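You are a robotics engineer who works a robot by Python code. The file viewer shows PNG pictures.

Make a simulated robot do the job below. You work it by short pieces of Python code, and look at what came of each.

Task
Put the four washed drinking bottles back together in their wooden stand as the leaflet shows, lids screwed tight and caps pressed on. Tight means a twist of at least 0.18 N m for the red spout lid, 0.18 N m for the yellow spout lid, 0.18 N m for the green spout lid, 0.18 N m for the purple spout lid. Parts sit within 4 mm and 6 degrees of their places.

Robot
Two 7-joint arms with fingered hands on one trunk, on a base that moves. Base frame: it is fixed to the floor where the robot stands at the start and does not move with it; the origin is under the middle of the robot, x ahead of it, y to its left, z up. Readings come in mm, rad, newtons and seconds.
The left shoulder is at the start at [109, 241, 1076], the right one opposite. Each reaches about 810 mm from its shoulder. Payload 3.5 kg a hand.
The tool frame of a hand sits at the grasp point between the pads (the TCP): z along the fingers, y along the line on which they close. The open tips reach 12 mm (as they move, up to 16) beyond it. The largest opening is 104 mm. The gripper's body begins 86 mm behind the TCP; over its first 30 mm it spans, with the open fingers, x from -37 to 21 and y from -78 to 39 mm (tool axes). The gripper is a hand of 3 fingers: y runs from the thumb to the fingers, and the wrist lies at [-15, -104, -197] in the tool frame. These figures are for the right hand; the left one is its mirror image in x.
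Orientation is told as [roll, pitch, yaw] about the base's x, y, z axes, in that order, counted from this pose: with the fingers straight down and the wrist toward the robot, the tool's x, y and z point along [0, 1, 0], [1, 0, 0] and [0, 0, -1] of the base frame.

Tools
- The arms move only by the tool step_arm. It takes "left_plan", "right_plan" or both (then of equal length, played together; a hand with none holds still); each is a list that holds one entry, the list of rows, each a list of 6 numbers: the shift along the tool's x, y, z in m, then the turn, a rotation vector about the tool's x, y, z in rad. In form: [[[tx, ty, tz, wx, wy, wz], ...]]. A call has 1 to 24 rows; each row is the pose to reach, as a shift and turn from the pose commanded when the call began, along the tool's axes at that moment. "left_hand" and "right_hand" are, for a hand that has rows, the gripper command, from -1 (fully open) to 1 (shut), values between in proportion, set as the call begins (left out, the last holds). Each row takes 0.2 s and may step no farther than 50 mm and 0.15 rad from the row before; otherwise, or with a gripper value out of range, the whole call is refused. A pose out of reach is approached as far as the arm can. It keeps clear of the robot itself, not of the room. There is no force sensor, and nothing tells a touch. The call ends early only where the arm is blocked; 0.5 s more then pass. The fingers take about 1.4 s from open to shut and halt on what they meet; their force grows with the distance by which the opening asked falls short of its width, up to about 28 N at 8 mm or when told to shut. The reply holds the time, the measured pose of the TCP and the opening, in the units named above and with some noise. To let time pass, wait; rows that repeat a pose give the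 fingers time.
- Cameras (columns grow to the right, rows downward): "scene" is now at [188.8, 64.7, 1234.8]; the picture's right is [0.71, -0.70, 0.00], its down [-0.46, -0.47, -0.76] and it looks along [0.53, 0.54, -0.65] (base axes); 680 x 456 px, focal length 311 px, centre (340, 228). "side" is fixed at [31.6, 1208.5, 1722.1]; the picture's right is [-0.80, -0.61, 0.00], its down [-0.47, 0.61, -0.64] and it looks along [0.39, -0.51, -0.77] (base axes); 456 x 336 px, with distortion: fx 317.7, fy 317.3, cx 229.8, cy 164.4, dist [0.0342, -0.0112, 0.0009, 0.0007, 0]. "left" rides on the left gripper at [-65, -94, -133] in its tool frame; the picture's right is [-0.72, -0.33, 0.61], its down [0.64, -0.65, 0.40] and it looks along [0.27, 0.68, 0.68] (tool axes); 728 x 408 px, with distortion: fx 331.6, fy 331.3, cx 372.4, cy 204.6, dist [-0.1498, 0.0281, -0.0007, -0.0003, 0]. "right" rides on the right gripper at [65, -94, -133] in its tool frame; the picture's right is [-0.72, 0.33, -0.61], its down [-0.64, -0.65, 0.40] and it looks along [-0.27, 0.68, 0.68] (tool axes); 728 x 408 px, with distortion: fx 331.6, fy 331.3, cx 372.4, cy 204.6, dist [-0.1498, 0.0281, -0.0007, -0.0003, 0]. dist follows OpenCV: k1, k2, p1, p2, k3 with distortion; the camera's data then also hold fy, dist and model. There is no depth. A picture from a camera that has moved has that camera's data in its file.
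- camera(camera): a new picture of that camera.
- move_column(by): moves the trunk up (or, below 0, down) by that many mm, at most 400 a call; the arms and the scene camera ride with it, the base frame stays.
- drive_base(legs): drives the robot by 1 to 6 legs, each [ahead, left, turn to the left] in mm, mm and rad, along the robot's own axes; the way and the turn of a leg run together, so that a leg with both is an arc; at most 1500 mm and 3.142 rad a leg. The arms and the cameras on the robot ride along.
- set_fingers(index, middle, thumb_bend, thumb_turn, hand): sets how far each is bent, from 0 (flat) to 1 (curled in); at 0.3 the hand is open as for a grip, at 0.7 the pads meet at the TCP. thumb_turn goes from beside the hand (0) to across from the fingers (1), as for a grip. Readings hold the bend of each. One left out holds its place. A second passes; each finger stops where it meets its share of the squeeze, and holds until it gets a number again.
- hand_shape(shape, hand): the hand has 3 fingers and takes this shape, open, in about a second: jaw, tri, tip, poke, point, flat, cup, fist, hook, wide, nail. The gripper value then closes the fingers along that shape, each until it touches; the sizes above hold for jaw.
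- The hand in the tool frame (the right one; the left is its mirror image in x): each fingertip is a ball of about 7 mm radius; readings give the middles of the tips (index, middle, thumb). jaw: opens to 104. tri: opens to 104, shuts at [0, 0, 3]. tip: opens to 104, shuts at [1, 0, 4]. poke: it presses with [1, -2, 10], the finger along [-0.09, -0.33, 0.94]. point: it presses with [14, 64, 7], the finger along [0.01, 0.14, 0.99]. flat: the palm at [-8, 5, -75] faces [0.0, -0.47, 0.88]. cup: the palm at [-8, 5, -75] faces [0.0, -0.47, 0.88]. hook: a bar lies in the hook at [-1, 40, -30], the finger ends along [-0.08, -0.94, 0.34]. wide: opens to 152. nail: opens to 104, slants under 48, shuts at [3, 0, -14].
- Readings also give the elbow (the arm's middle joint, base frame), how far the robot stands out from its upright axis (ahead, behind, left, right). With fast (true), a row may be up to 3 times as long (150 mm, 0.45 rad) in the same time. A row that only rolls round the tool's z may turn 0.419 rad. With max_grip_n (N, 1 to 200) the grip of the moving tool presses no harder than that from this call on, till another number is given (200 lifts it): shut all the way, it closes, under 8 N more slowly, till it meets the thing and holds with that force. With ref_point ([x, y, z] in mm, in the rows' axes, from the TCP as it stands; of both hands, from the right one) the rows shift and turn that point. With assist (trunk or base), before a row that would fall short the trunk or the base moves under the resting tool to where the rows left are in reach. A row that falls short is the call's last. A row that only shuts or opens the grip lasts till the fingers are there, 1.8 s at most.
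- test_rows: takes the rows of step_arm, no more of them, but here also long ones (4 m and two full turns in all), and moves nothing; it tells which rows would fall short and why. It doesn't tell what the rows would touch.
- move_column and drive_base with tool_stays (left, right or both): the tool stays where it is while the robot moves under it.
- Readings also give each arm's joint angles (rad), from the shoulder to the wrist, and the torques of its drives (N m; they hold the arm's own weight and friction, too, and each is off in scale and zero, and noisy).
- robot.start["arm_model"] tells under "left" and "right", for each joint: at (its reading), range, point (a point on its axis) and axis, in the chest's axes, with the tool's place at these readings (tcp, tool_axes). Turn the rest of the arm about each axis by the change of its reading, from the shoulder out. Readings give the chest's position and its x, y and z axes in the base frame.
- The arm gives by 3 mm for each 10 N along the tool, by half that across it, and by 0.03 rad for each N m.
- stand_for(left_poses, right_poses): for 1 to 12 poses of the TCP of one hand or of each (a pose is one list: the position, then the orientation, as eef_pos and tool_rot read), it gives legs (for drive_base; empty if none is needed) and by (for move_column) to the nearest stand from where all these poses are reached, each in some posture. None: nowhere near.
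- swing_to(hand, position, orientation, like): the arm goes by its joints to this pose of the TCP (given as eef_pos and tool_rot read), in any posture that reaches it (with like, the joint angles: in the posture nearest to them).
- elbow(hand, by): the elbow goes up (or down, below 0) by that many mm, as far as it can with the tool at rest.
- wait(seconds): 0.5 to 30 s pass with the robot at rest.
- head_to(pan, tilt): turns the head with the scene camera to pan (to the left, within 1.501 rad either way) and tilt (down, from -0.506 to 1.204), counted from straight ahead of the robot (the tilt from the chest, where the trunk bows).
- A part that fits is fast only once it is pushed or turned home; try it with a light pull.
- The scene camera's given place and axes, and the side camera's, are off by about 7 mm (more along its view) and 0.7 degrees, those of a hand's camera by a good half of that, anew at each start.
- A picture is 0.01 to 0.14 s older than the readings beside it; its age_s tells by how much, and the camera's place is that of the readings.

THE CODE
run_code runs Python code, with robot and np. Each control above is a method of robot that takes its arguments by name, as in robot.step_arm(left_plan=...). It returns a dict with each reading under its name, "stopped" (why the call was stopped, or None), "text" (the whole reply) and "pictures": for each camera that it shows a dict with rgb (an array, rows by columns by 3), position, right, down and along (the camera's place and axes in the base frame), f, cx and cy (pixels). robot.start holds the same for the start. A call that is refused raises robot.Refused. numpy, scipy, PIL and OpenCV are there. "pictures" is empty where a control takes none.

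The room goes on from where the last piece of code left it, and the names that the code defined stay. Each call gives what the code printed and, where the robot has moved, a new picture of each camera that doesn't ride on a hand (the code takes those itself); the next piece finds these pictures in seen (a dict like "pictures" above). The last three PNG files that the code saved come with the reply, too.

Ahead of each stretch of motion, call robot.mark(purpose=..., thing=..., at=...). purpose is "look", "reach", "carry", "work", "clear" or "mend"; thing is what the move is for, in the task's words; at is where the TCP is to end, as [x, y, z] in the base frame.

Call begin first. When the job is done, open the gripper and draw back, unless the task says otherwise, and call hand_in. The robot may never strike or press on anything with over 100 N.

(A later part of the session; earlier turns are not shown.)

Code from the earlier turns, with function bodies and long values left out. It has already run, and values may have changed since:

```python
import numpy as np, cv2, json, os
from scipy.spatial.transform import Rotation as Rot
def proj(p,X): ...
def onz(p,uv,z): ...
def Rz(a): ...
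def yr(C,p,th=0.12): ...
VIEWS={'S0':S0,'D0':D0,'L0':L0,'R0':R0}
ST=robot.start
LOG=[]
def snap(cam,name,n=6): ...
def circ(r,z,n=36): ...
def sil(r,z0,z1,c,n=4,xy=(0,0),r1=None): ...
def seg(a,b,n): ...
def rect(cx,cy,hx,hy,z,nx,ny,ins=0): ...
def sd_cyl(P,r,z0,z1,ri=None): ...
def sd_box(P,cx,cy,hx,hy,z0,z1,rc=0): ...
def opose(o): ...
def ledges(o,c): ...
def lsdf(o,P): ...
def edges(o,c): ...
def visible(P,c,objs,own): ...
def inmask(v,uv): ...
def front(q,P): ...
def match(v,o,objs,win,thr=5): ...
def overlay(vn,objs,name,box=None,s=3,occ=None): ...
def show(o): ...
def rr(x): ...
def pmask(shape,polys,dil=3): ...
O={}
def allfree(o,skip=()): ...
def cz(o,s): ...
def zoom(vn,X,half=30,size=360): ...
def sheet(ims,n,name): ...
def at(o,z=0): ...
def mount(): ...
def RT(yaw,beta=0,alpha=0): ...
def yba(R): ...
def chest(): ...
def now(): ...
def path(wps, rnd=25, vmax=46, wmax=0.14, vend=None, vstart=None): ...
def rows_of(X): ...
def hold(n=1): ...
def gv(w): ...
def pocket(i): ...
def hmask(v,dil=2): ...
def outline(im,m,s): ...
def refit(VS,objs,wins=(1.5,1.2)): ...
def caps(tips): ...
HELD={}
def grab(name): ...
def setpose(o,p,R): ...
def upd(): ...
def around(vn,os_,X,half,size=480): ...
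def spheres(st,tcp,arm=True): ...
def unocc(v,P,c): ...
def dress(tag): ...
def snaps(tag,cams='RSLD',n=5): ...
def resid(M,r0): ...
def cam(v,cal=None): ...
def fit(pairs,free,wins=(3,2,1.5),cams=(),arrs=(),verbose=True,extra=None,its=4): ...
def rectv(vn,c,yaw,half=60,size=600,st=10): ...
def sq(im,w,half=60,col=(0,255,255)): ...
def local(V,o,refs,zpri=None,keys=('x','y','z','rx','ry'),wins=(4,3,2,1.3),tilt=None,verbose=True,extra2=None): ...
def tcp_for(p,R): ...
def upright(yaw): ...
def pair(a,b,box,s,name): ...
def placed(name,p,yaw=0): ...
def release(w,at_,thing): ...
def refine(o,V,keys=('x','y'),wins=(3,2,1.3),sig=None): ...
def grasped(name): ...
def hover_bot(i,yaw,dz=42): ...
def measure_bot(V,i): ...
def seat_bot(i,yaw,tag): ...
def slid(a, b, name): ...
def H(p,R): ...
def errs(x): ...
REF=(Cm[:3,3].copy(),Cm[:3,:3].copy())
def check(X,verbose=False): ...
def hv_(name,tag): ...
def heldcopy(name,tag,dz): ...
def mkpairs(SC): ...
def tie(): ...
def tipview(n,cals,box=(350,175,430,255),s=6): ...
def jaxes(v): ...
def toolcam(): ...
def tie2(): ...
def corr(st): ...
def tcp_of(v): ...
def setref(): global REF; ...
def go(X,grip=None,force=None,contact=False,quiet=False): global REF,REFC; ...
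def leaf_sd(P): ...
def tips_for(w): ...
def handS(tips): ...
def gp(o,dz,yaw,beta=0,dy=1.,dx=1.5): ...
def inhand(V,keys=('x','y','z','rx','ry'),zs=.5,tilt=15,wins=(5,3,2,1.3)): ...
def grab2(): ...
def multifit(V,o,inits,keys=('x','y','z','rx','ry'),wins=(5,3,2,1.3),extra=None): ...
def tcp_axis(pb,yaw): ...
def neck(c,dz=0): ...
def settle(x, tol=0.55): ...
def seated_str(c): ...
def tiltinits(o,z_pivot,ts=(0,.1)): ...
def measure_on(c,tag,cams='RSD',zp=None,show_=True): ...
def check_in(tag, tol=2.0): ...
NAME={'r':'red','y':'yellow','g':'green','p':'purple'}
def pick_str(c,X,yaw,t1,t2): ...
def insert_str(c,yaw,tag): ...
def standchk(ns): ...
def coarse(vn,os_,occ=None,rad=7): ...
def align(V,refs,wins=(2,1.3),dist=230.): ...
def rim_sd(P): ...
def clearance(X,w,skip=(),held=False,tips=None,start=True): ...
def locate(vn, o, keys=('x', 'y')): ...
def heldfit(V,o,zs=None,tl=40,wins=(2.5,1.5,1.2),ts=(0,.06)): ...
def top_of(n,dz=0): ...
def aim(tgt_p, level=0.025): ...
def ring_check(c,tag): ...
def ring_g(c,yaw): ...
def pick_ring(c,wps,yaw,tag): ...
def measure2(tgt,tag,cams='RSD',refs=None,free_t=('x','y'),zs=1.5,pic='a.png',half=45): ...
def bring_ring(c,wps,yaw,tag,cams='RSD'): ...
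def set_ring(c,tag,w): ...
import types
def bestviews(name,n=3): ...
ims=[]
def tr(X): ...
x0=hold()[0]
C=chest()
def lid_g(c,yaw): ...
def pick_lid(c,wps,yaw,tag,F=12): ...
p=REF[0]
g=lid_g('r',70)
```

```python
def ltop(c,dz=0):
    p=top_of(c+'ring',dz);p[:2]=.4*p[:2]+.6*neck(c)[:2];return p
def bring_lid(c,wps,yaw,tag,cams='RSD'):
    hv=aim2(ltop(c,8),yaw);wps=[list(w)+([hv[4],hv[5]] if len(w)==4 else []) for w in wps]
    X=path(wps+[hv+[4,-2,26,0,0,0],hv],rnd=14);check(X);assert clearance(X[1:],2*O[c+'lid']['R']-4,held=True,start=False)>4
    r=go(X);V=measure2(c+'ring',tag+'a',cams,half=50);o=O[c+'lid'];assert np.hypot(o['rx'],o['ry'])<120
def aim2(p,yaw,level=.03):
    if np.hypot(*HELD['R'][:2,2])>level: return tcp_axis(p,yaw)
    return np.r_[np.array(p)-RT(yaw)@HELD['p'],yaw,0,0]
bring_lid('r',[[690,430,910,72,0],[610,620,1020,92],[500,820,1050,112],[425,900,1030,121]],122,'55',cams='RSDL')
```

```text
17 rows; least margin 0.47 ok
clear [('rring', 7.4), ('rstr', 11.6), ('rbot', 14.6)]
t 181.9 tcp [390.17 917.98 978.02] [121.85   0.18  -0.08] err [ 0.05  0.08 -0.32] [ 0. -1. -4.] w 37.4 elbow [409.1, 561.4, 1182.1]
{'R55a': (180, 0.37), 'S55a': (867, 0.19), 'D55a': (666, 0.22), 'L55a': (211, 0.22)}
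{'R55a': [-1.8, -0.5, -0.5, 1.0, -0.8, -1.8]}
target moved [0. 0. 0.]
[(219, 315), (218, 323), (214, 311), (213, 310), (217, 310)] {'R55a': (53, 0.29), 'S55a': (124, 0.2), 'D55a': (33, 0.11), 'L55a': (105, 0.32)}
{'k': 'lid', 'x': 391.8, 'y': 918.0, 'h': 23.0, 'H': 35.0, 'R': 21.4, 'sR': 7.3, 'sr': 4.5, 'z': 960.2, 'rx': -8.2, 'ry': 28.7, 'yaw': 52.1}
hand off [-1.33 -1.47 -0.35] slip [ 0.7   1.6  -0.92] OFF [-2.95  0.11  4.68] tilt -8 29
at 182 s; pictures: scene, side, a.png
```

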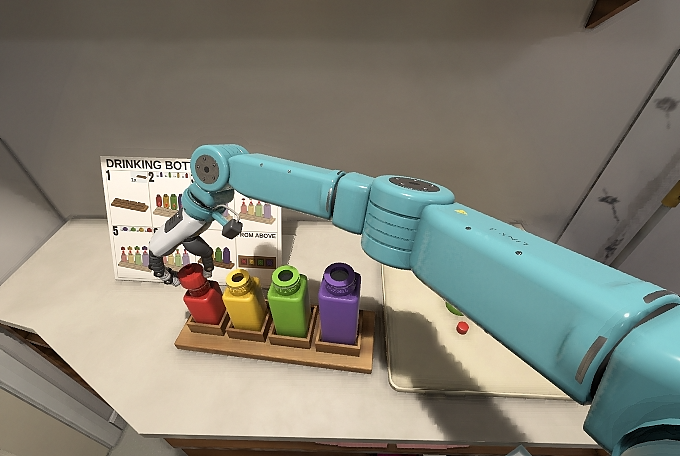

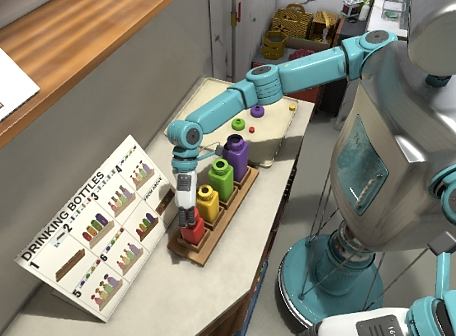

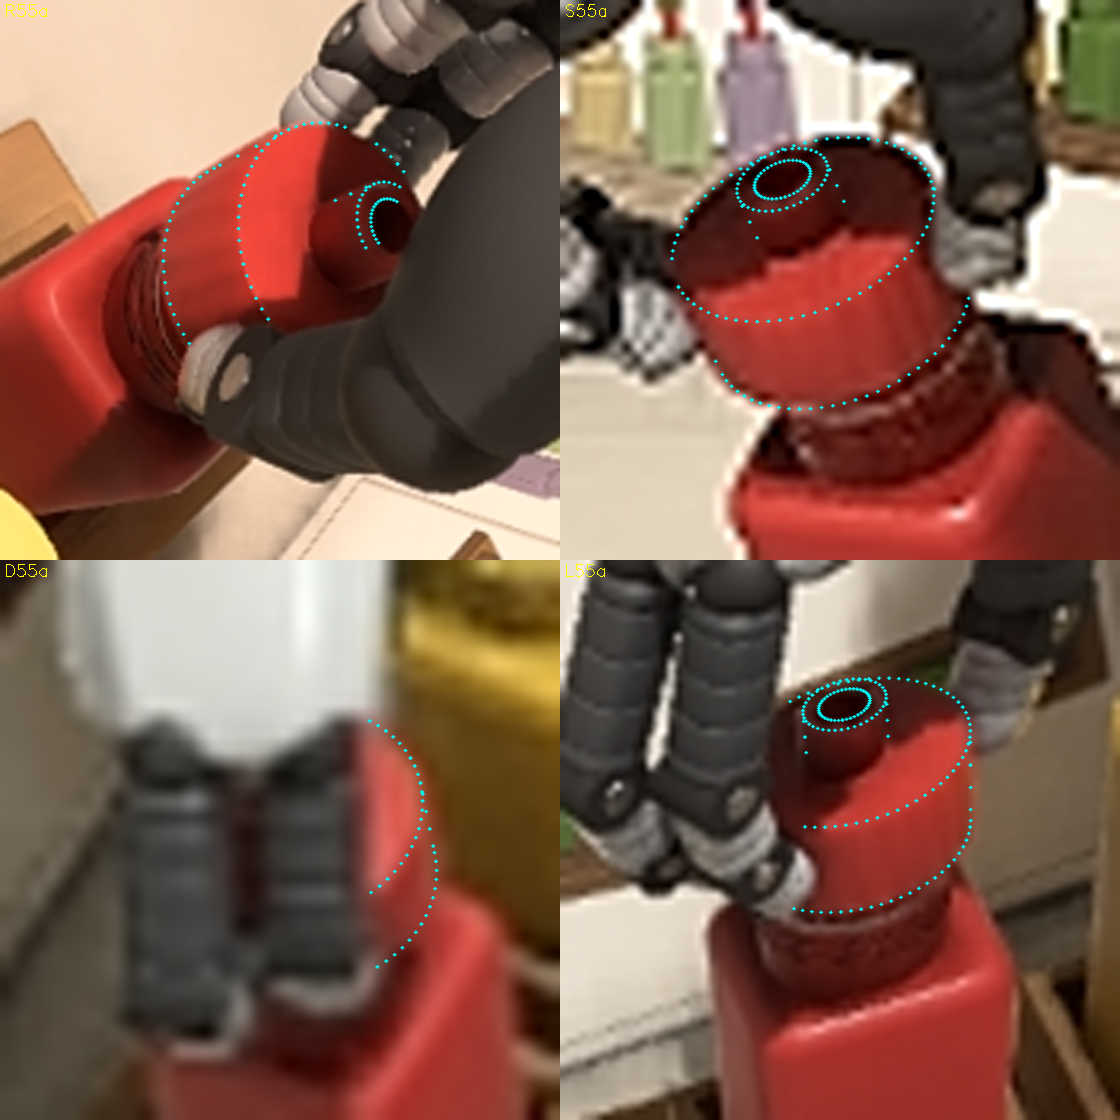

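```python
def pose_for(foot,k=.6,yaw=None):
    # commanded pose that puts the held part's foot at `foot`, with the share k of its lean taken out
    o=O[HELD['name']];x=hold()[0];po,Ro=opose(o);a=Ro[:,2];c=np.cross(a,[0,0,1.]);Rc_=Rot.from_rotvec(k*c).as_matrix()
    p,R=now();pc=.5*(p+REF[0]);R2=Rc_@REF[1];e=yba(R2);e[0]+=360*round((x[3]-e[0])/360)
    return np.r_[np.array(foot)-Rc_@(po-pc),e]
x1=pose_for(ltop('r',1.8));print(hold()[0],x1)
r=go([x1+[0,0,1.2,0,0,0],x1]);V=measure2('rring','55b','RSDL',half=50);print('off neck',at(O['rlid'])-neck('r'))
```

```text
[390.12 917.9  978.35 122.09   0.25  -0.11] [392.58 918.02 975.27 122.1   -0.73   0.17]
t 182.4 tcp [392.5  919.58 975.82] [121.93  -0.74   0.15] err [-0.09  1.57  0.55] [ 0.  0. -3.] w 37.4 elbow [407.4, 563.6, 1178.7]
{'R55b': (186, 0.35), 'S55b': (864, 0.19), 'D55b': (672, 0.23), 'L55b': (212, 0.21)}
{'R55b': [-2.9, -0.9, -0.9, 1.1, -1.7, -1.1]}
target moved [0. 0. 0.]
[(211, 334), (211, 346), (213, 332), (217, 327), (209, 328)] {'R55b': (58, 0.21), 'S55b': (129, 0.35), 'D55b': (35, 0.22), 'L55b': (105, 0.21)}
{'k': 'lid', 'x': 393.7, 'y': 918.8, 'h': 23.0, 'H': 35.0, 'R': 21.4, 'sR': 7.3, 'sr': 4.5, 'z': 957.4, 'rx': -6.1, 'ry': 8.1, 'yaw': 52.2}
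hand off [-0.92 -1.06 -0.45] slip [ 0.16  0.11 -0.2 ] OFF [-1.11  0.86  1.86] tilt -6 8
off neck [-0.76  0.39  8.65]
at 182 s; pictures: scene, side, a.png
```

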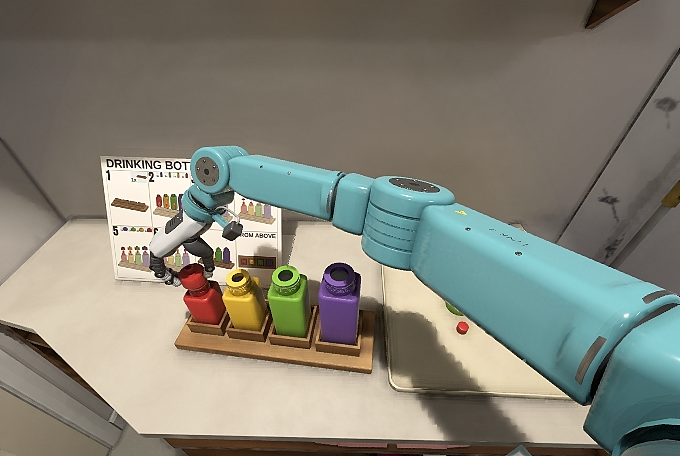

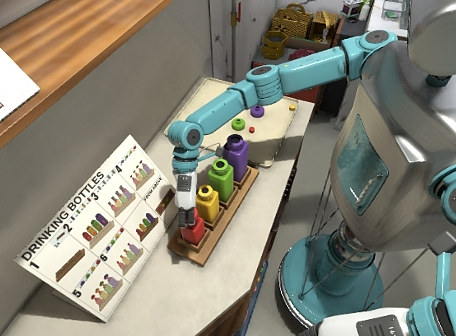

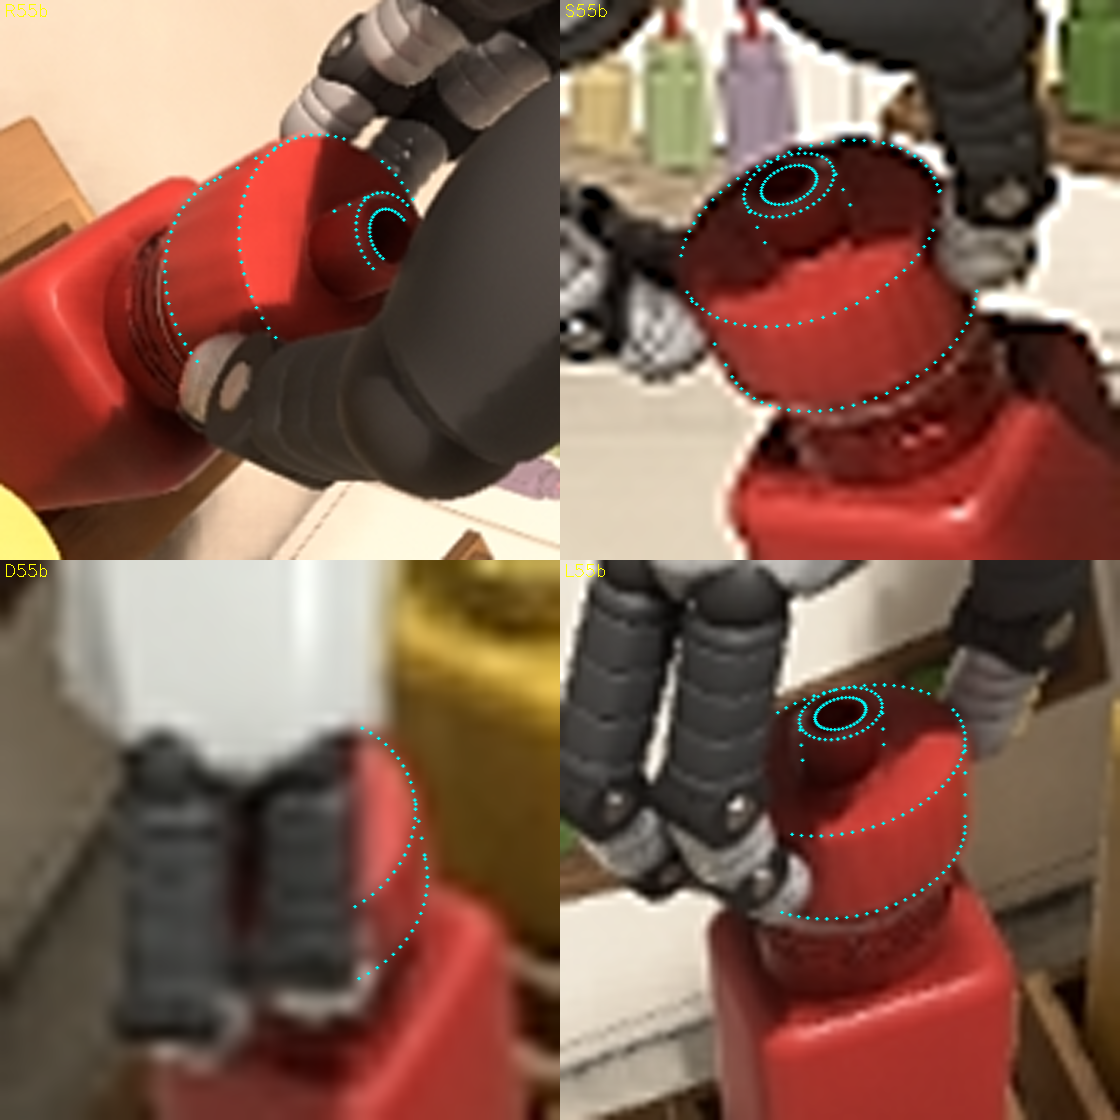

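```python
def lidfit(c,tag,cams='RSD',zs=3.,held=True,pic='a.png',shift=True):
    # where the lid is now; the bottle is fitted as well
    V=snaps(tag,cams);o=O[c+'lid'];b=O[c+'bot']
    if held: upd()
    refs=[x for n,x in O.items() if x is not o and (n=='stand' or at(x)[2]>820) and n not in(c+'ring',c+'str',c+'bot')]
    arrs=align(V,refs+[b],dist=190.)
    if held:
        v=VIEWS[V[0]];qa=cam(v);ow=v.pop('own');qb=cam(v);v['own']=ow;Hc=lambda q:H(q['position'],np.array([q['right'],q['down'],q['along']]).T);Dm=Hc(qa)@np.linalg.inv(Hc(qb))
        D2=Dm@np.linalg.inv(HELD.get('Dm',np.eye(4)));HELD['Dm']=Dm;p0,R0_=opose(o);setpose(o,D2[:3,:3]@p0+D2[:3,3],D2[:3,:3]@R0_)
    p1=at(o);heldfit(V,o,zs=zs,ts=(0,.04));print('slip',at(o)-p1,'LID off neck',at(o)-neck(c),'top',at(o,23)-neck(c),'tilt',round(o['rx']),round(o['ry']),'torques',ST['right_joint torques'],'tips',ST['right_fingertips'])
    if held: grab2()
    sheet([around(n,[o,b],neck(c,4),50,560) for n in V],3 if len(V)==3 else 2,pic);return V
x1=hold()[0]+[.8,.1,0,0,0,0]
r=go([x1-[0,0,z,0,0,0] for z in(1,3.5,6,8.5)],contact=True);V=lidfit('r','55c','RSDL')
```

```text
t 183.7 tcp [394.56 918.05 966.05] [121.95  -0.66   0.12] err [ 1.13 -0.05 -0.72] [ 0.  2. -3.] w 38.0 elbow [406.6, 561.4, 1176.4]
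{'R55c': (165, 0.35), 'S55c': (863, 0.2), 'D55c': (657, 0.22), 'L55c': (194, 0.22)}
{'R55c': [-1.8, -1.4, -0.7, 3.6, -2.5, 0.5]}
[(216, 320), (213, 316), (215, 329), (212, 319), (212, 313)] {'R55c': (64, 0.17), 'S55c': (125, 0.24), 'D55c': (26, 0.24), 'L55c': (105, 0.35)}
{'k': 'lid', 'x': 395.1, 'y': 917.9, 'h': 23.0, 'H': 35.0, 'R': 21.4, 'sR': 7.3, 'sr': 4.5, 'z': 948.4, 'rx': -15.7, 'ry': 22.8, 'yaw': 52.2}
slip [-0.09 -0.36  0.26] LID off neck [ 0.65 -0.46 -0.26] top [ 0.65 -0.46 22.74] tilt -16 23 torques [14.68, -1.11, 4.25, 2.28, 0.36, 0.45, 0.05] tips [[5.9, 24.3, 4.5], [-10.2, 25.7, 3.5], [0.3, -26.6, 2.7]]
at 184 s; pictures: scene, side, a.png
```

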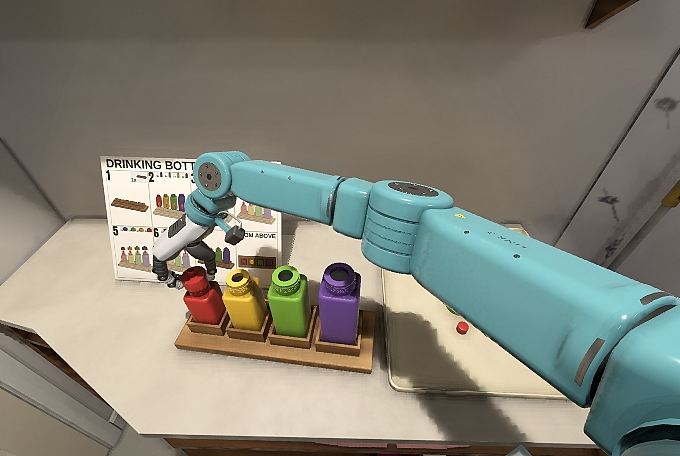

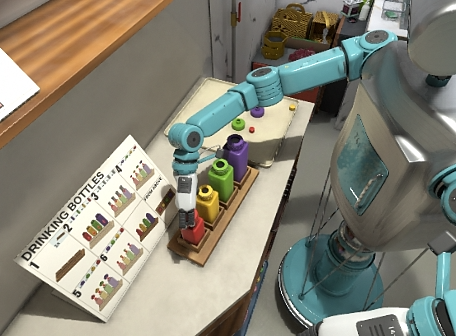

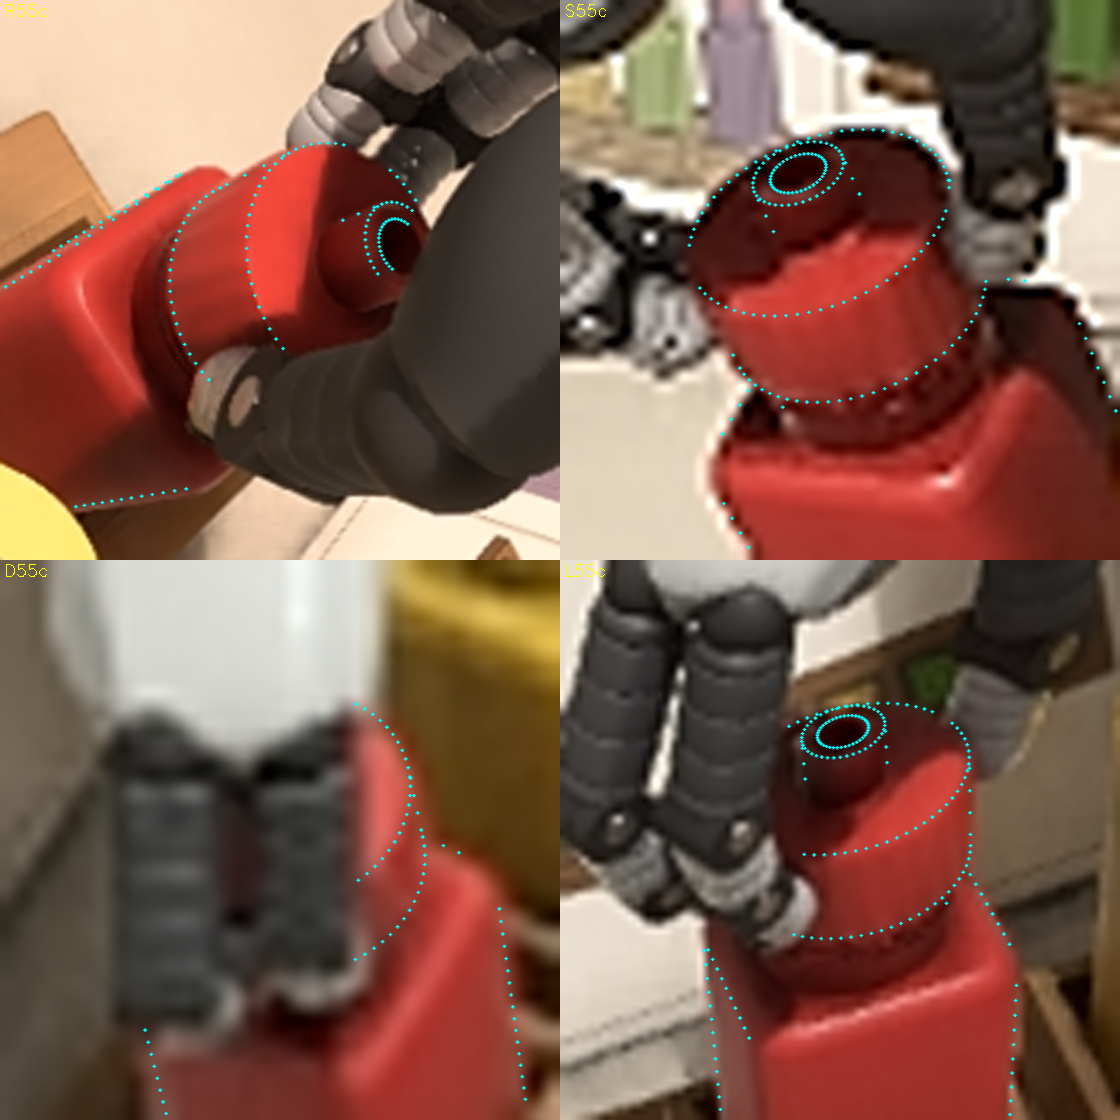

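```python
x1=hold()[0]+[-.3,.2,0,0,0,0]
r=go([x1-[0,0,z,0,0,0] for z in(3,6,8,9.5)],contact=True);V=lidfit('r','55d','RSDL')
```

```text
t 184.6 tcp [393.38 917.08 959.05] [121.82  -0.86   0.02] err [ 0.2  -1.2   1.78] [ 3. -0. -5.] w 37.9 elbow [402.5, 560.5, 1171.8]
{'R55d': (162, 0.4), 'S55d': (854, 0.19), 'D55d': (634, 0.22), 'L55d': (193, 0.23)}
{'R55d': [-1.1, -1.4, 0.2, 0.8, -0.2, -0.7]}
[(214, 317), (215, 319), (213, 329), (214, 327), (214, 314)] {'R55d': (71, 0.19), 'S55d': (129, 0.22), 'D55d': (32, 0.22), 'L55d': (87, 0.34)}
{'k': 'lid', 'x': 394.4, 'y': 918.3, 'h': 23.0, 'H': 35.0, 'R': 21.4, 'sR': 7.3, 'sr': 4.5, 'z': 941.3, 'rx': -7.5, 'ry': 28.5, 'yaw': 52.0}
slip [-0.4  -0.01 -0.13] LID off neck [ 0.01 -0.09 -7.45] top [ 0.01 -0.09 15.55] tilt -8 29 torques [13.1, -1.17, 3.88, 1.81, 0.29, 0.28, 0.01] tips [[5.9, 24.3, 4.5], [-10.2, 25.7, 3.5], [0.2, -27.5, 3.5]]
at 185 s; pictures: scene, side, a.png
```

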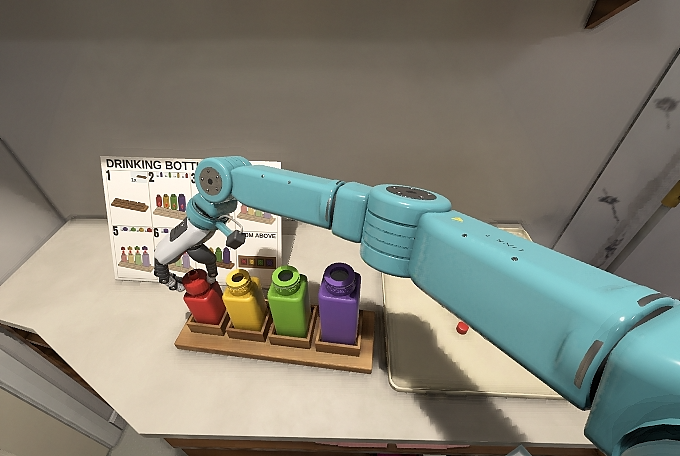

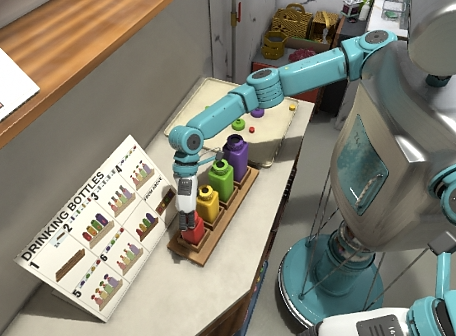

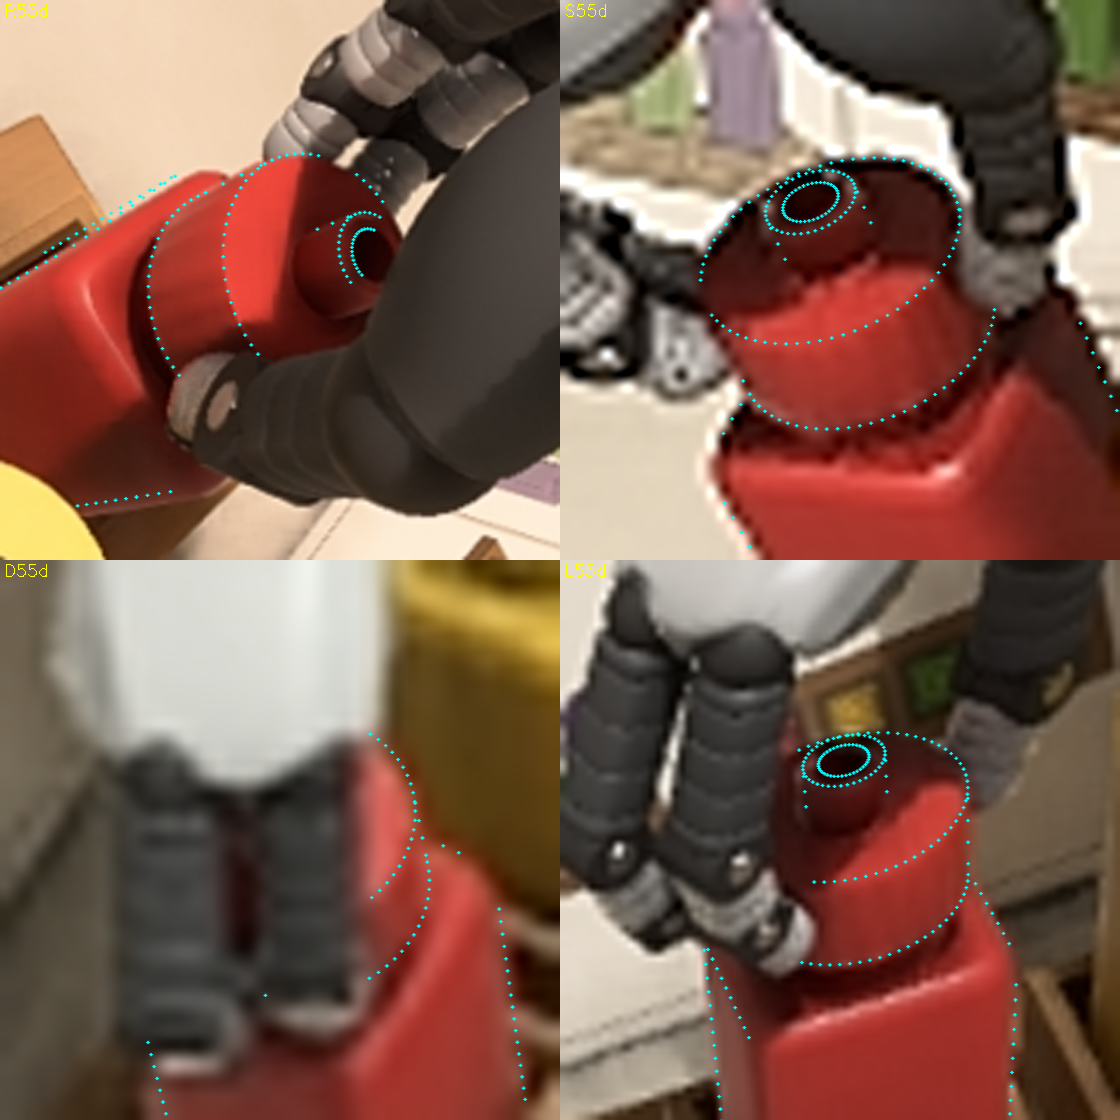

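```python
LC=np.array([-2.0,-1.4,4.])
def arc(y1,dz=0,step=8.,lc=None,x0=None,shift=(0,0)):
    lc=LC if lc is None else lc;x0=hold()[0] if x0 is None else x0;a=x0[:3]+RT(*x0[3:])@lc;n=int(np.ceil(abs(y1-x0[3])/step));X=[]
    for t in np.linspace(0,1,n+1)[1:]:
        y=x0[3]+t*(y1-x0[3]);X.append(np.r_[a+t*np.r_[shift,dz]-RT(y,*x0[4:])@lc,y,x0[4:]])
    return np.array(X)
print(np.allclose(RT(50,3,2),Rz(np.radians(40))@RT(10,3,2)))
X=arc(6,-2.);check(X);print(clearance(X,40,skip=('rlid','rring','rstr')),clearance(X,56,skip=('rlid','rring','rstr')))
robot.mark(purpose='work',thing='red spout lid',at=X[-1][:3].round().tolist())
r=go(X,contact=True);V=lidfit('r','55e','RSDL');standchk(['S55d','S55e'])
```

```text
True
15 rows; least margin 0.14 ok
clear [('rbot', -1.6), ('ystr', 13.2), ('ybot', 13.5)]
clear [('rbot', 6.4), ('ystr', 9.6), ('ybot', 10.0)]
-1.5719893814827266 6.4133519655743285
t 188.0 tcp [396.79 920.12 956.21] [ 5.9  -0.44  0.21] err [0.33 0.01 1.96] [ 7.  0. -4.] w 37.5 elbow [330.1, 621.4, 1185.7]
{'R55e': (210, 0.39), 'S55e': (288, 0.26), 'D55e': (167, 0.21), 'L55e': (175, 0.24)}
{'R55e': [1.7, 1.3, 0.4, 0.3, 1.4, -0.7]}
[(67, 122), (79, 142), (65, 112), (72, 112), (75, 127)] {'R55e': (49, 0.37), 'S55e': (14, 0.2), 'D55e': (46, 0.37), 'L55e': (33, 0.46)}
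{'k': 'lid', 'x': 396.5, 'y': 916.0, 'h': 23.0, 'H': 35.0, 'R': 21.4, 'sR': 7.3, 'sr': 4.5, 'z': 939.5, 'rx': 68.9, 'ry': 1.1, 'yaw': -64.0}
slip [-3.11 -0.63  0.35] LID off neck [ 2.06 -2.37 -9.24] top [ 2.06 -2.37 13.76] tilt 69 1 torques [11.43, -1.48, 2.71, 0.68, -0.01, -0.47, 0.03] tips [[6.7, 23.7, 3.8], [-10.2, 25.7, 3.5], [1.0, -26.5, 2.7]]
S55d [418.78, 779.97, 9.73]; S55e [419.19, 779.96, 9.64];
at 188 s; pictures: scene, side, a.png
```

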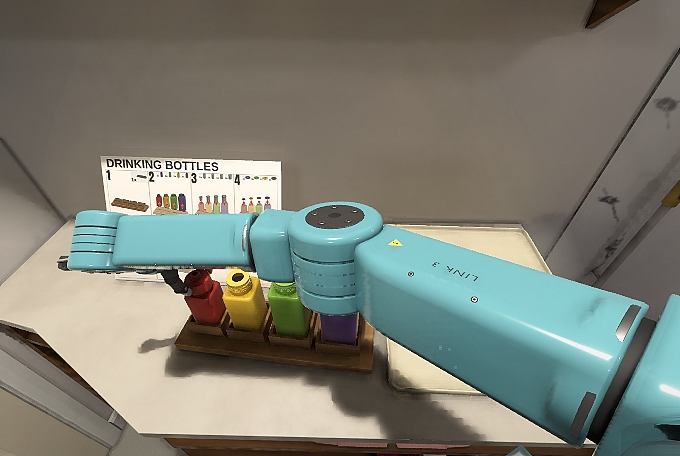

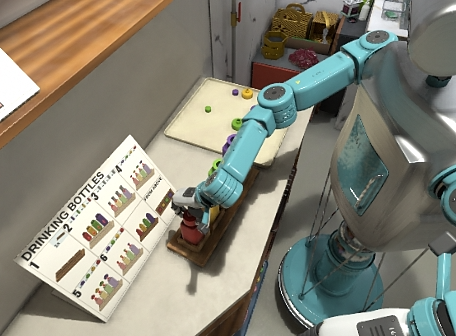

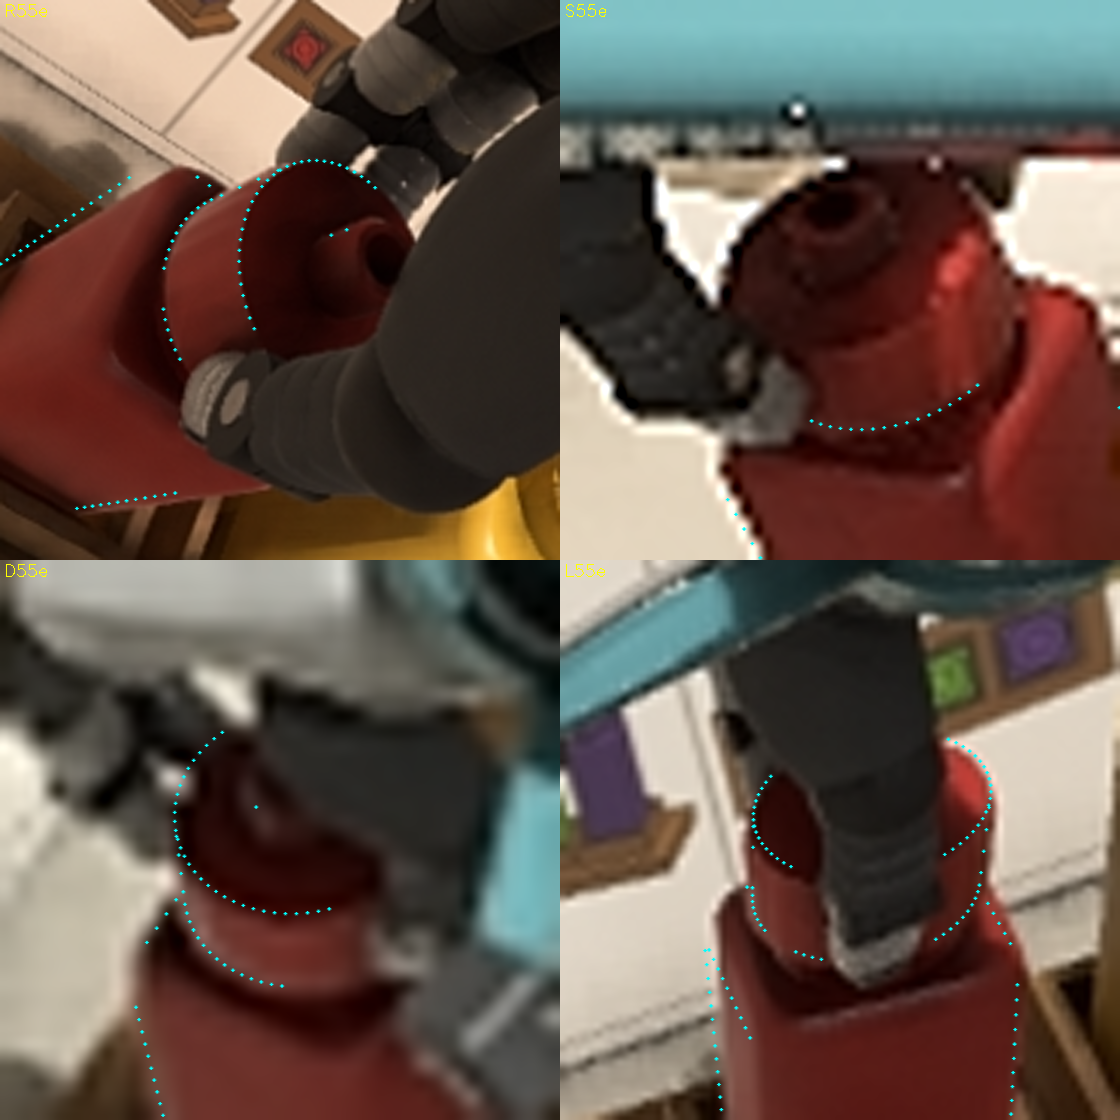

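```python
print(ST['right_joint angles'],HELD['Dm'][:3,:3]@now()[0]+HELD['Dm'][:3,3]-now()[0])
xs=LOG[-2]['ref'];A0=xs[0]+xs[1]@LC;print('axis at the start of the stroke',A0)
def back(y1,axis,step=16.):
    x0=hold()[0];a0=x0[:3]+RT(*x0[3:])@LC;n=int(np.ceil((y1-x0[3]-12)/step));ys=np.r_[x0[3]+6,np.linspace(x0[3]+6,y1-6,n+1)[1:],y1];X=[]
    for i,y in enumerate(ys):
        a=axis if i==len(ys)-1 else np.r_[a0[:2],axis[2]]
        X.append(np.r_[a-RT(y)@LC,y,0,0])
    return np.array(X)
X=back(122,A0+[0,0,-2.]);print(X.round(1));check(X);print(clearance(X,58,skip=('rring','rstr','rlid')))
r=release(58,X[-1][:3],'red spout lid')
robot.mark(purpose='reach',thing='red spout lid',at=X[-1][:3].round().tolist())
try: r=go(X,contact=True)
except robot.Refused as e: print('refused',e)
```

```text
[1.401, -0.255, -1.497, 0.801, 0.653, -1.592, 1.709] [ 0.32 -2.34  0.46]
axis at the start of the stroke [395.67 918.18 953.3 ]
[[396.2 920.2 955.3  12.1   0.    0. ]
 [395.6 920.3 955.3  27.    0.    0. ]
 [395.  920.3 955.3  41.8   0.    0. ]
 [394.4 920.2 955.3  56.6   0.    0. ]
 [393.8 919.9 955.3  71.5   0.    0. ]
 [393.4 919.4 955.3  86.3   0.    0. ]
 [393.  918.9 955.3 101.2   0.    0. ]
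 [392.9 918.3 955.3 116.    0.    0. ]
 [393.2 918.3 955.3 122.    0.    0. ]]
9 rows; least margin 0.22 ok
clear [('rbot', 7.8), ('ystr', 9.0), ('ybot', 9.3)]
7.814613704161637
t 189.3 tcp [396.87 920.51 954.9 ] [ 5.99 -0.65  0.5 ] err [0.39 0.4  0.63] [ 3.  5. -2.] w 56.4 elbow [330.7, 620.7, 1181.5]
t 191.5 tcp [392.7  918.   956.05] [121.8    0.27  -0.12] err [-0.89 -0.57 -0.2 ] [-2.  6. -2.] w 56.2 elbow [400.8, 564.8, 1181.3]
at 192 s; pictures: scene, side
```

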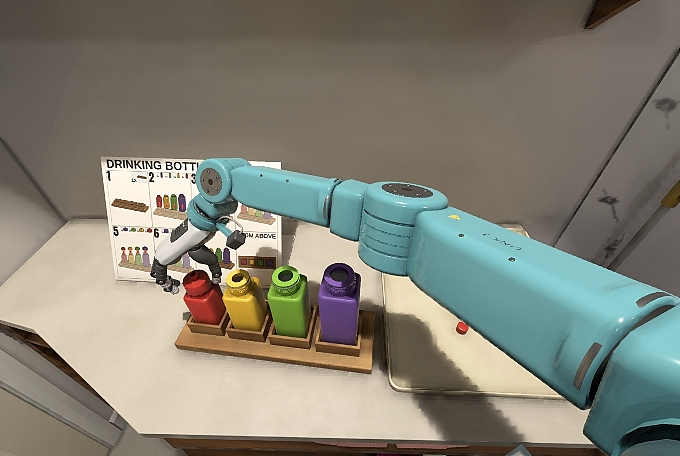

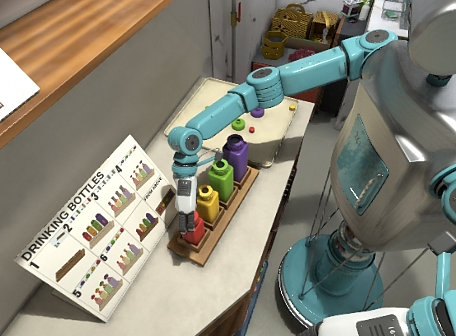

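```python
def botfit(c,V,keys=('x','y','yaw')):
    b=O[c+'bot'];x=dict(b);occ=[x]+[y for y in O.values() if y is not b]
    M,r0,sd=fit([(n,x,occ) for n in V],[(x,k) for k in keys],wins=(3,2,1.3),verbose=False,its=3);print('bottle',{k:round(float(x[k]),2) for k in keys},'moved',{k:round(float(x[k]-b[k]),2) for k in keys});return x
def handoff(vn):
    v=VIEWS[vn];qa=cam(v);ow=v.pop('own');qb=cam(v);v['own']=ow;Hc=lambda q:H(q['position'],np.array([q['right'],q['down'],q['along']]).T);Dm=Hc(qa)@np.linalg.inv(Hc(qb));p,R=now()
    return Dm[:3,:3]@p+Dm[:3,3],Dm[:3,:3]@R
def intool(name,vn,z=12):
    p,R=handoff(vn);return R.T@(at(O[name],z)-p)
placed('rlid',neck('r',-9));V=lidfit('r','55f','RSDL',held=False);bx=botfit('r',V[1:]);standchk(['S55f']);print('lid mid in tool',intool('rlid',V[0]))
```

```text
{'R55f': (151, 0.4), 'S55f': (853, 0.2), 'D55f': (627, 0.22), 'L55f': (188, 0.29)}
{'R55f': [-1.4, -1.4, -0.3, 0.4, -0.0, -0.2]}
[(230, 354), (228, 357), (229, 346), (229, 338), (229, 357)] {'R55f': (70, 0.35), 'S55f': (138, 0.28), 'D55f': (32, 0.12), 'L55f': (114, 0.25)}
{'k': 'lid', 'x': 394.4, 'y': 918.0, 'h': 23.0, 'H': 35.0, 'R': 21.4, 'sR': 7.3, 'sr': 4.5, 'z': 939.0, 'rx': -2.0, 'ry': 5.5, 'yaw': 0.0}
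slip [ 0.03 -0.33 -0.72] LID off neck [ 0.03 -0.33 -9.72] top [ 0.03 -0.33 13.28] tilt -2 6 torques [15.34, -1.29, 3.57, 1.89, 0.29, 0.27, 0.15] tips [[6.3, 36.2, 3.5], [-11.4, 35.8, 4.0], [0.5, -36.5, 3.1]]
bottle {'x': 394.71, 'y': 918.52, 'yaw': 8.05} moved {'x': 0.29, 'y': 0.17, 'yaw': -2.51}
S55f [418.82, 779.98, 9.71]; 
lid mid in tool [-3.58 -1.22  4.98]
at 192 s; pictures: a.png
```

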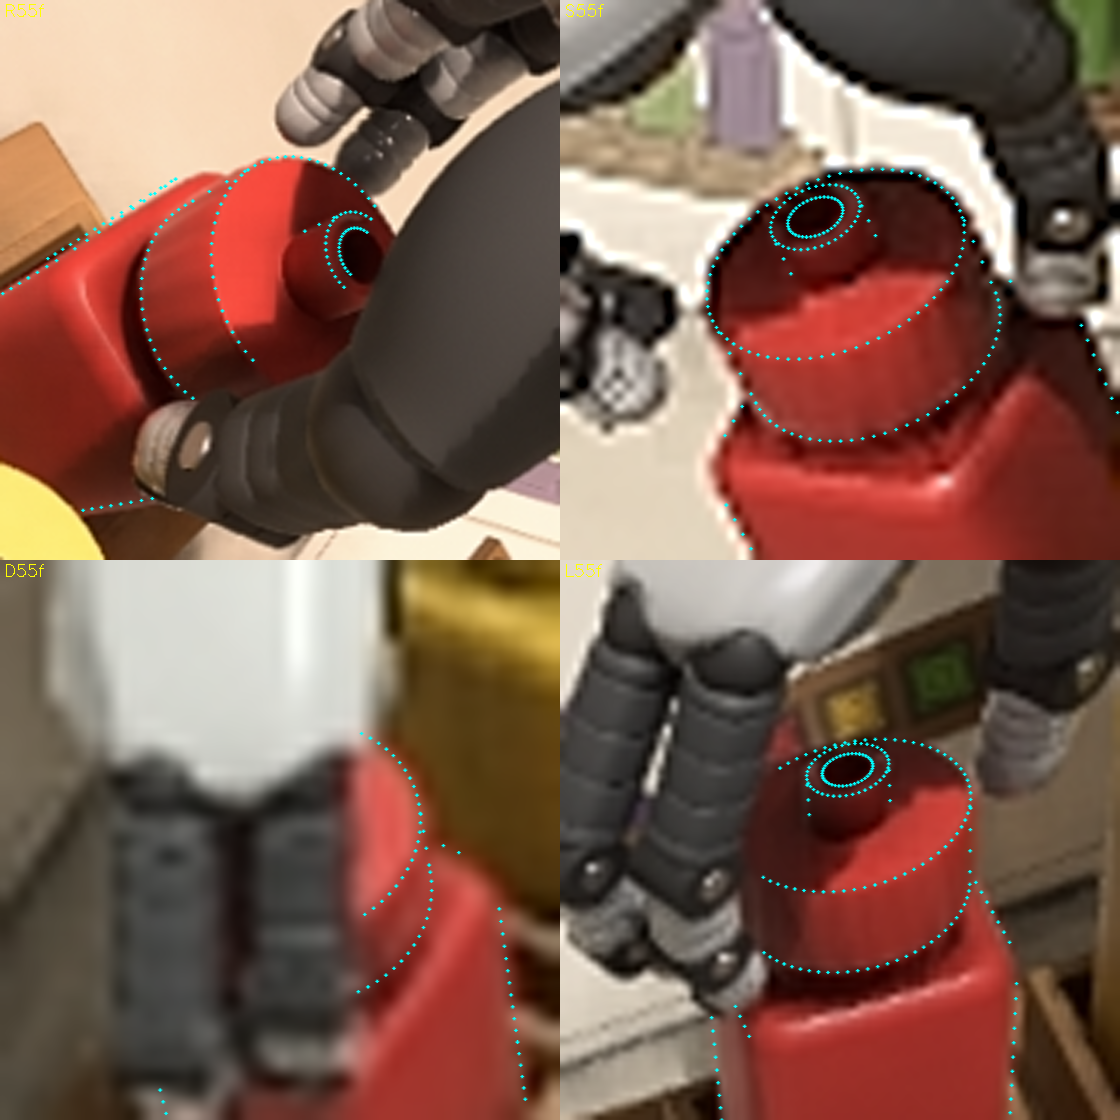

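```python
def tq(r): return 'j7 %.2f j6 %.2f j5 %.2f'%tuple(r['right_joint torques'][:3:-1])+' tips '+str(r['right_fingertips'])
robot.mark(purpose='work',thing='red spout lid',at=hold()[0][:3].round().tolist())
r=go(hold(),grip=1,force=12,contact=True);print(tq(r));grab('rlid');HELD['p'][:2]=LC[:2];HELD.pop('Dm',None)
X=arc(6,-3.,shift=(-.8,1.8));check(X)
r=go(X,contact=True);print(tq(r));V=snaps('55g','RSDL');standchk(['S55g'])
sheet([around(n,[O['rbot']],neck('r',0),50,560) for n in V],2,'a.png')
```

```text
t 192.8 tcp [393.52 917.89 956.58] [121.63   0.09  -0.02] err [-0.07 -0.68  0.32] [-2.  3. -4.] w 39.1 elbow [402.6, 563.7, 1177.2]
j7 0.09 j6 0.37 j5 0.44 tips [[6.2, 24.8, 4.4], [-10.5, 26.0, 4.9], [-0.5, -27.7, 2.5]]
15 rows; least margin 0.14 ok
t 196.2 tcp [396.27 921.53 952.69] [ 5.99 -0.04  0.11] err [ 0.28 -0.58  0.44] [ 3.  2. -2.] w 37.7 elbow [330.2, 621.6, 1189.5]
j7 -0.01 j6 -0.32 j5 0.14 tips [[6.0, 23.5, 4.6], [-10.5, 26.0, 4.9], [-0.5, -27.7, 2.5]]
S55g [419.0, 779.95, 9.71];
at 196 s; pictures: scene, side, a.png
```

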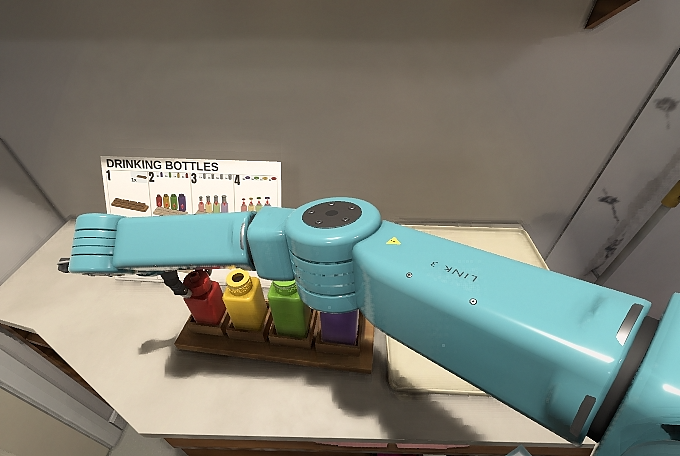

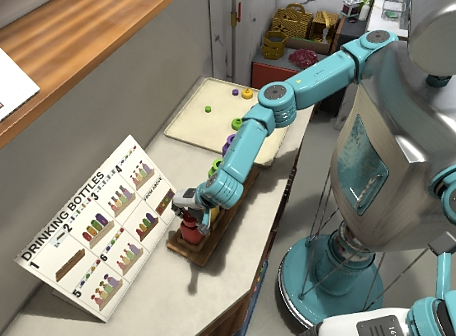

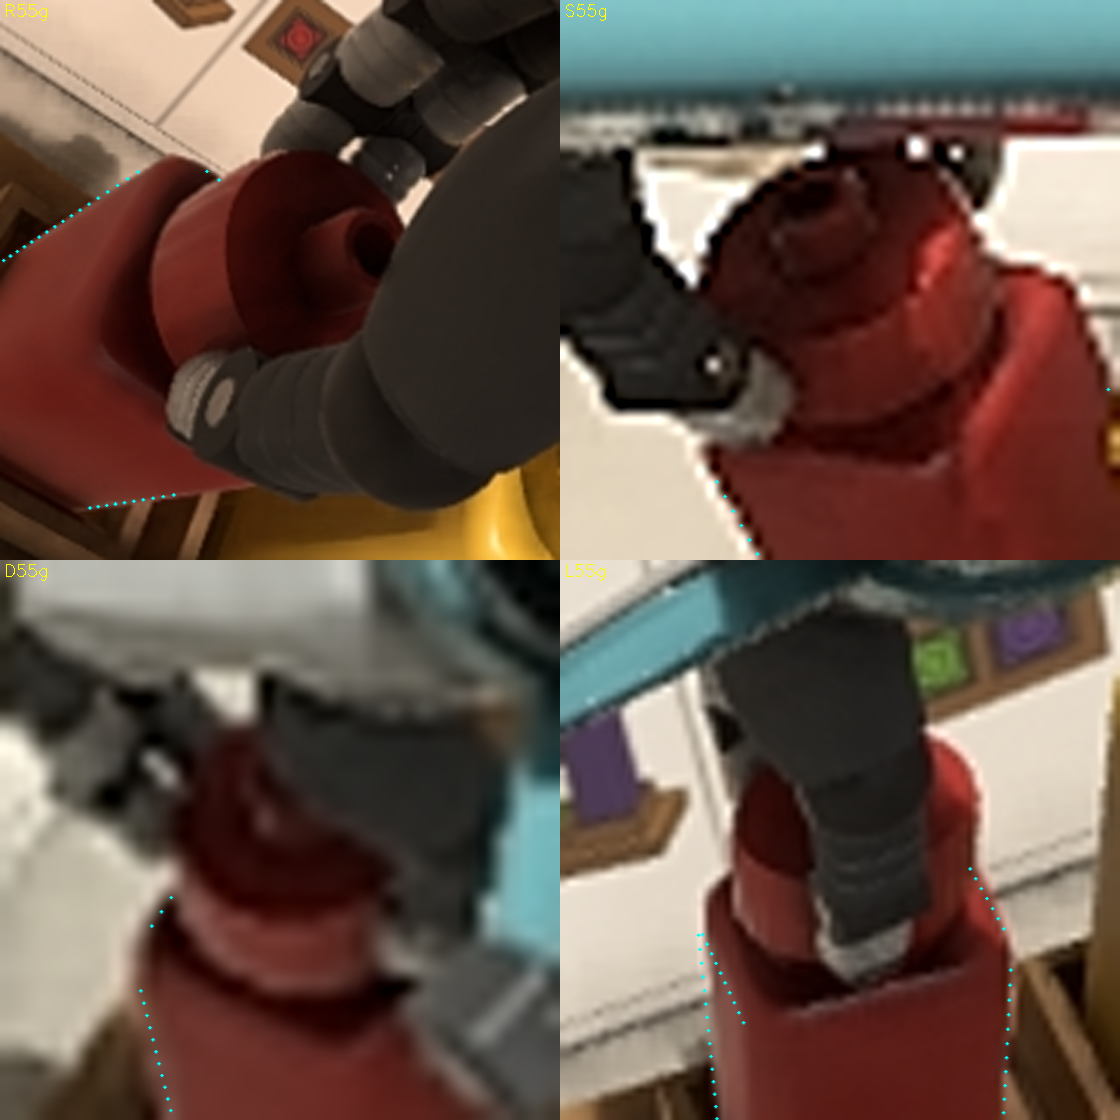

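```python
X=back(122,A0+[.4,.3,-4.3]);check(X);print(clearance(X,56,skip=('rring','rstr','rlid')))
r=release(56,X[-1][:3],'red spout lid');print(tq(r))
robot.mark(purpose='reach',thing='red spout lid',at=X[-1][:3].round().tolist())
r=go(X,contact=True);print(tq(r))
placed('rlid',neck('r',-11.5));V=lidfit('r','55h','RSDL',held=False);bx=botfit('r',V[1:]);standchk(['S55h']);print('lid mid in tool',intool('rlid',V[0]))
```

```text
9 rows; least margin 0.2 ok
clear [('rbot', 6.0), ('ystr', 11.5), ('ybot', 11.9)]
6.025730384784687
t 197.6 tcp [396.43 921.76 951.33] [ 6.12 -0.07  0.23] err [ 0.43 -0.34 -0.92] [2. 4. 0.] w 55.1 elbow [329.1, 618.6, 1189.5]
j7 0.09 j6 -0.06 j5 -0.58 tips [[6.1, 35.1, 3.1], [-11.4, 34.1, 4.0], [-0.7, -35.8, 3.0]]
t 200.4 tcp [394.54 917.84 953.19] [121.59   0.12  -0.16] err [ 0.51 -1.05 -0.82] [-1.  5. -5.] w 55.0 elbow [404.4, 568.1, 1174.6]
j7 0.06 j6 0.23 j5 0.36 tips [[6.1, 35.1, 3.1], [-11.4, 34.1, 4.0], [-0.7, -35.8, 3.0]]
{'R55h': (164, 0.35), 'S55h': (857, 0.19), 'D55h': (630, 0.22), 'L55h': (194, 0.26)}
{'R55h': [-1.1, -1.2, -0.7, 1.0, -0.7, 0.9]}
[(231, 346), (233, 357), (228, 349), (236, 333), (232, 351)] {'R55h': (56, 0.36), 'S55h': (136, 0.23), 'D55h': (35, 0.1), 'L55h': (106, 0.2)}
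{'k': 'lid', 'x': 395.2, 'y': 918.3, 'h': 23.0, 'H': 35.0, 'R': 21.4, 'sR': 7.3, 'sr': 4.5, 'z': 938.0, 'rx': 10.9, 'ry': -6.0, 'yaw': 0.0}
slip [ 0.81 -0.05  0.77] LID off neck [  0.81  -0.05 -10.73] top [ 0.81 -0.05 12.27] tilt 11 -6 torques [15.02, -0.27, 3.93, 2.04, 0.36, 0.23, 0.06] tips [[6.1, 35.1, 3.1], [-11.4, 34.1, 4.0], [-0.7, -35.8, 3.0]]
bottle {'x': 395.13, 'y': 918.38, 'yaw': 7.93} moved {'x': 0.72, 'y': 0.02, 'yaw': -2.63}
S55h [418.68, 779.94, 9.73]; 
lid mid in tool [-2.78 -0.01  3.46]
at 200 s; pictures: scene, side, a.png
```

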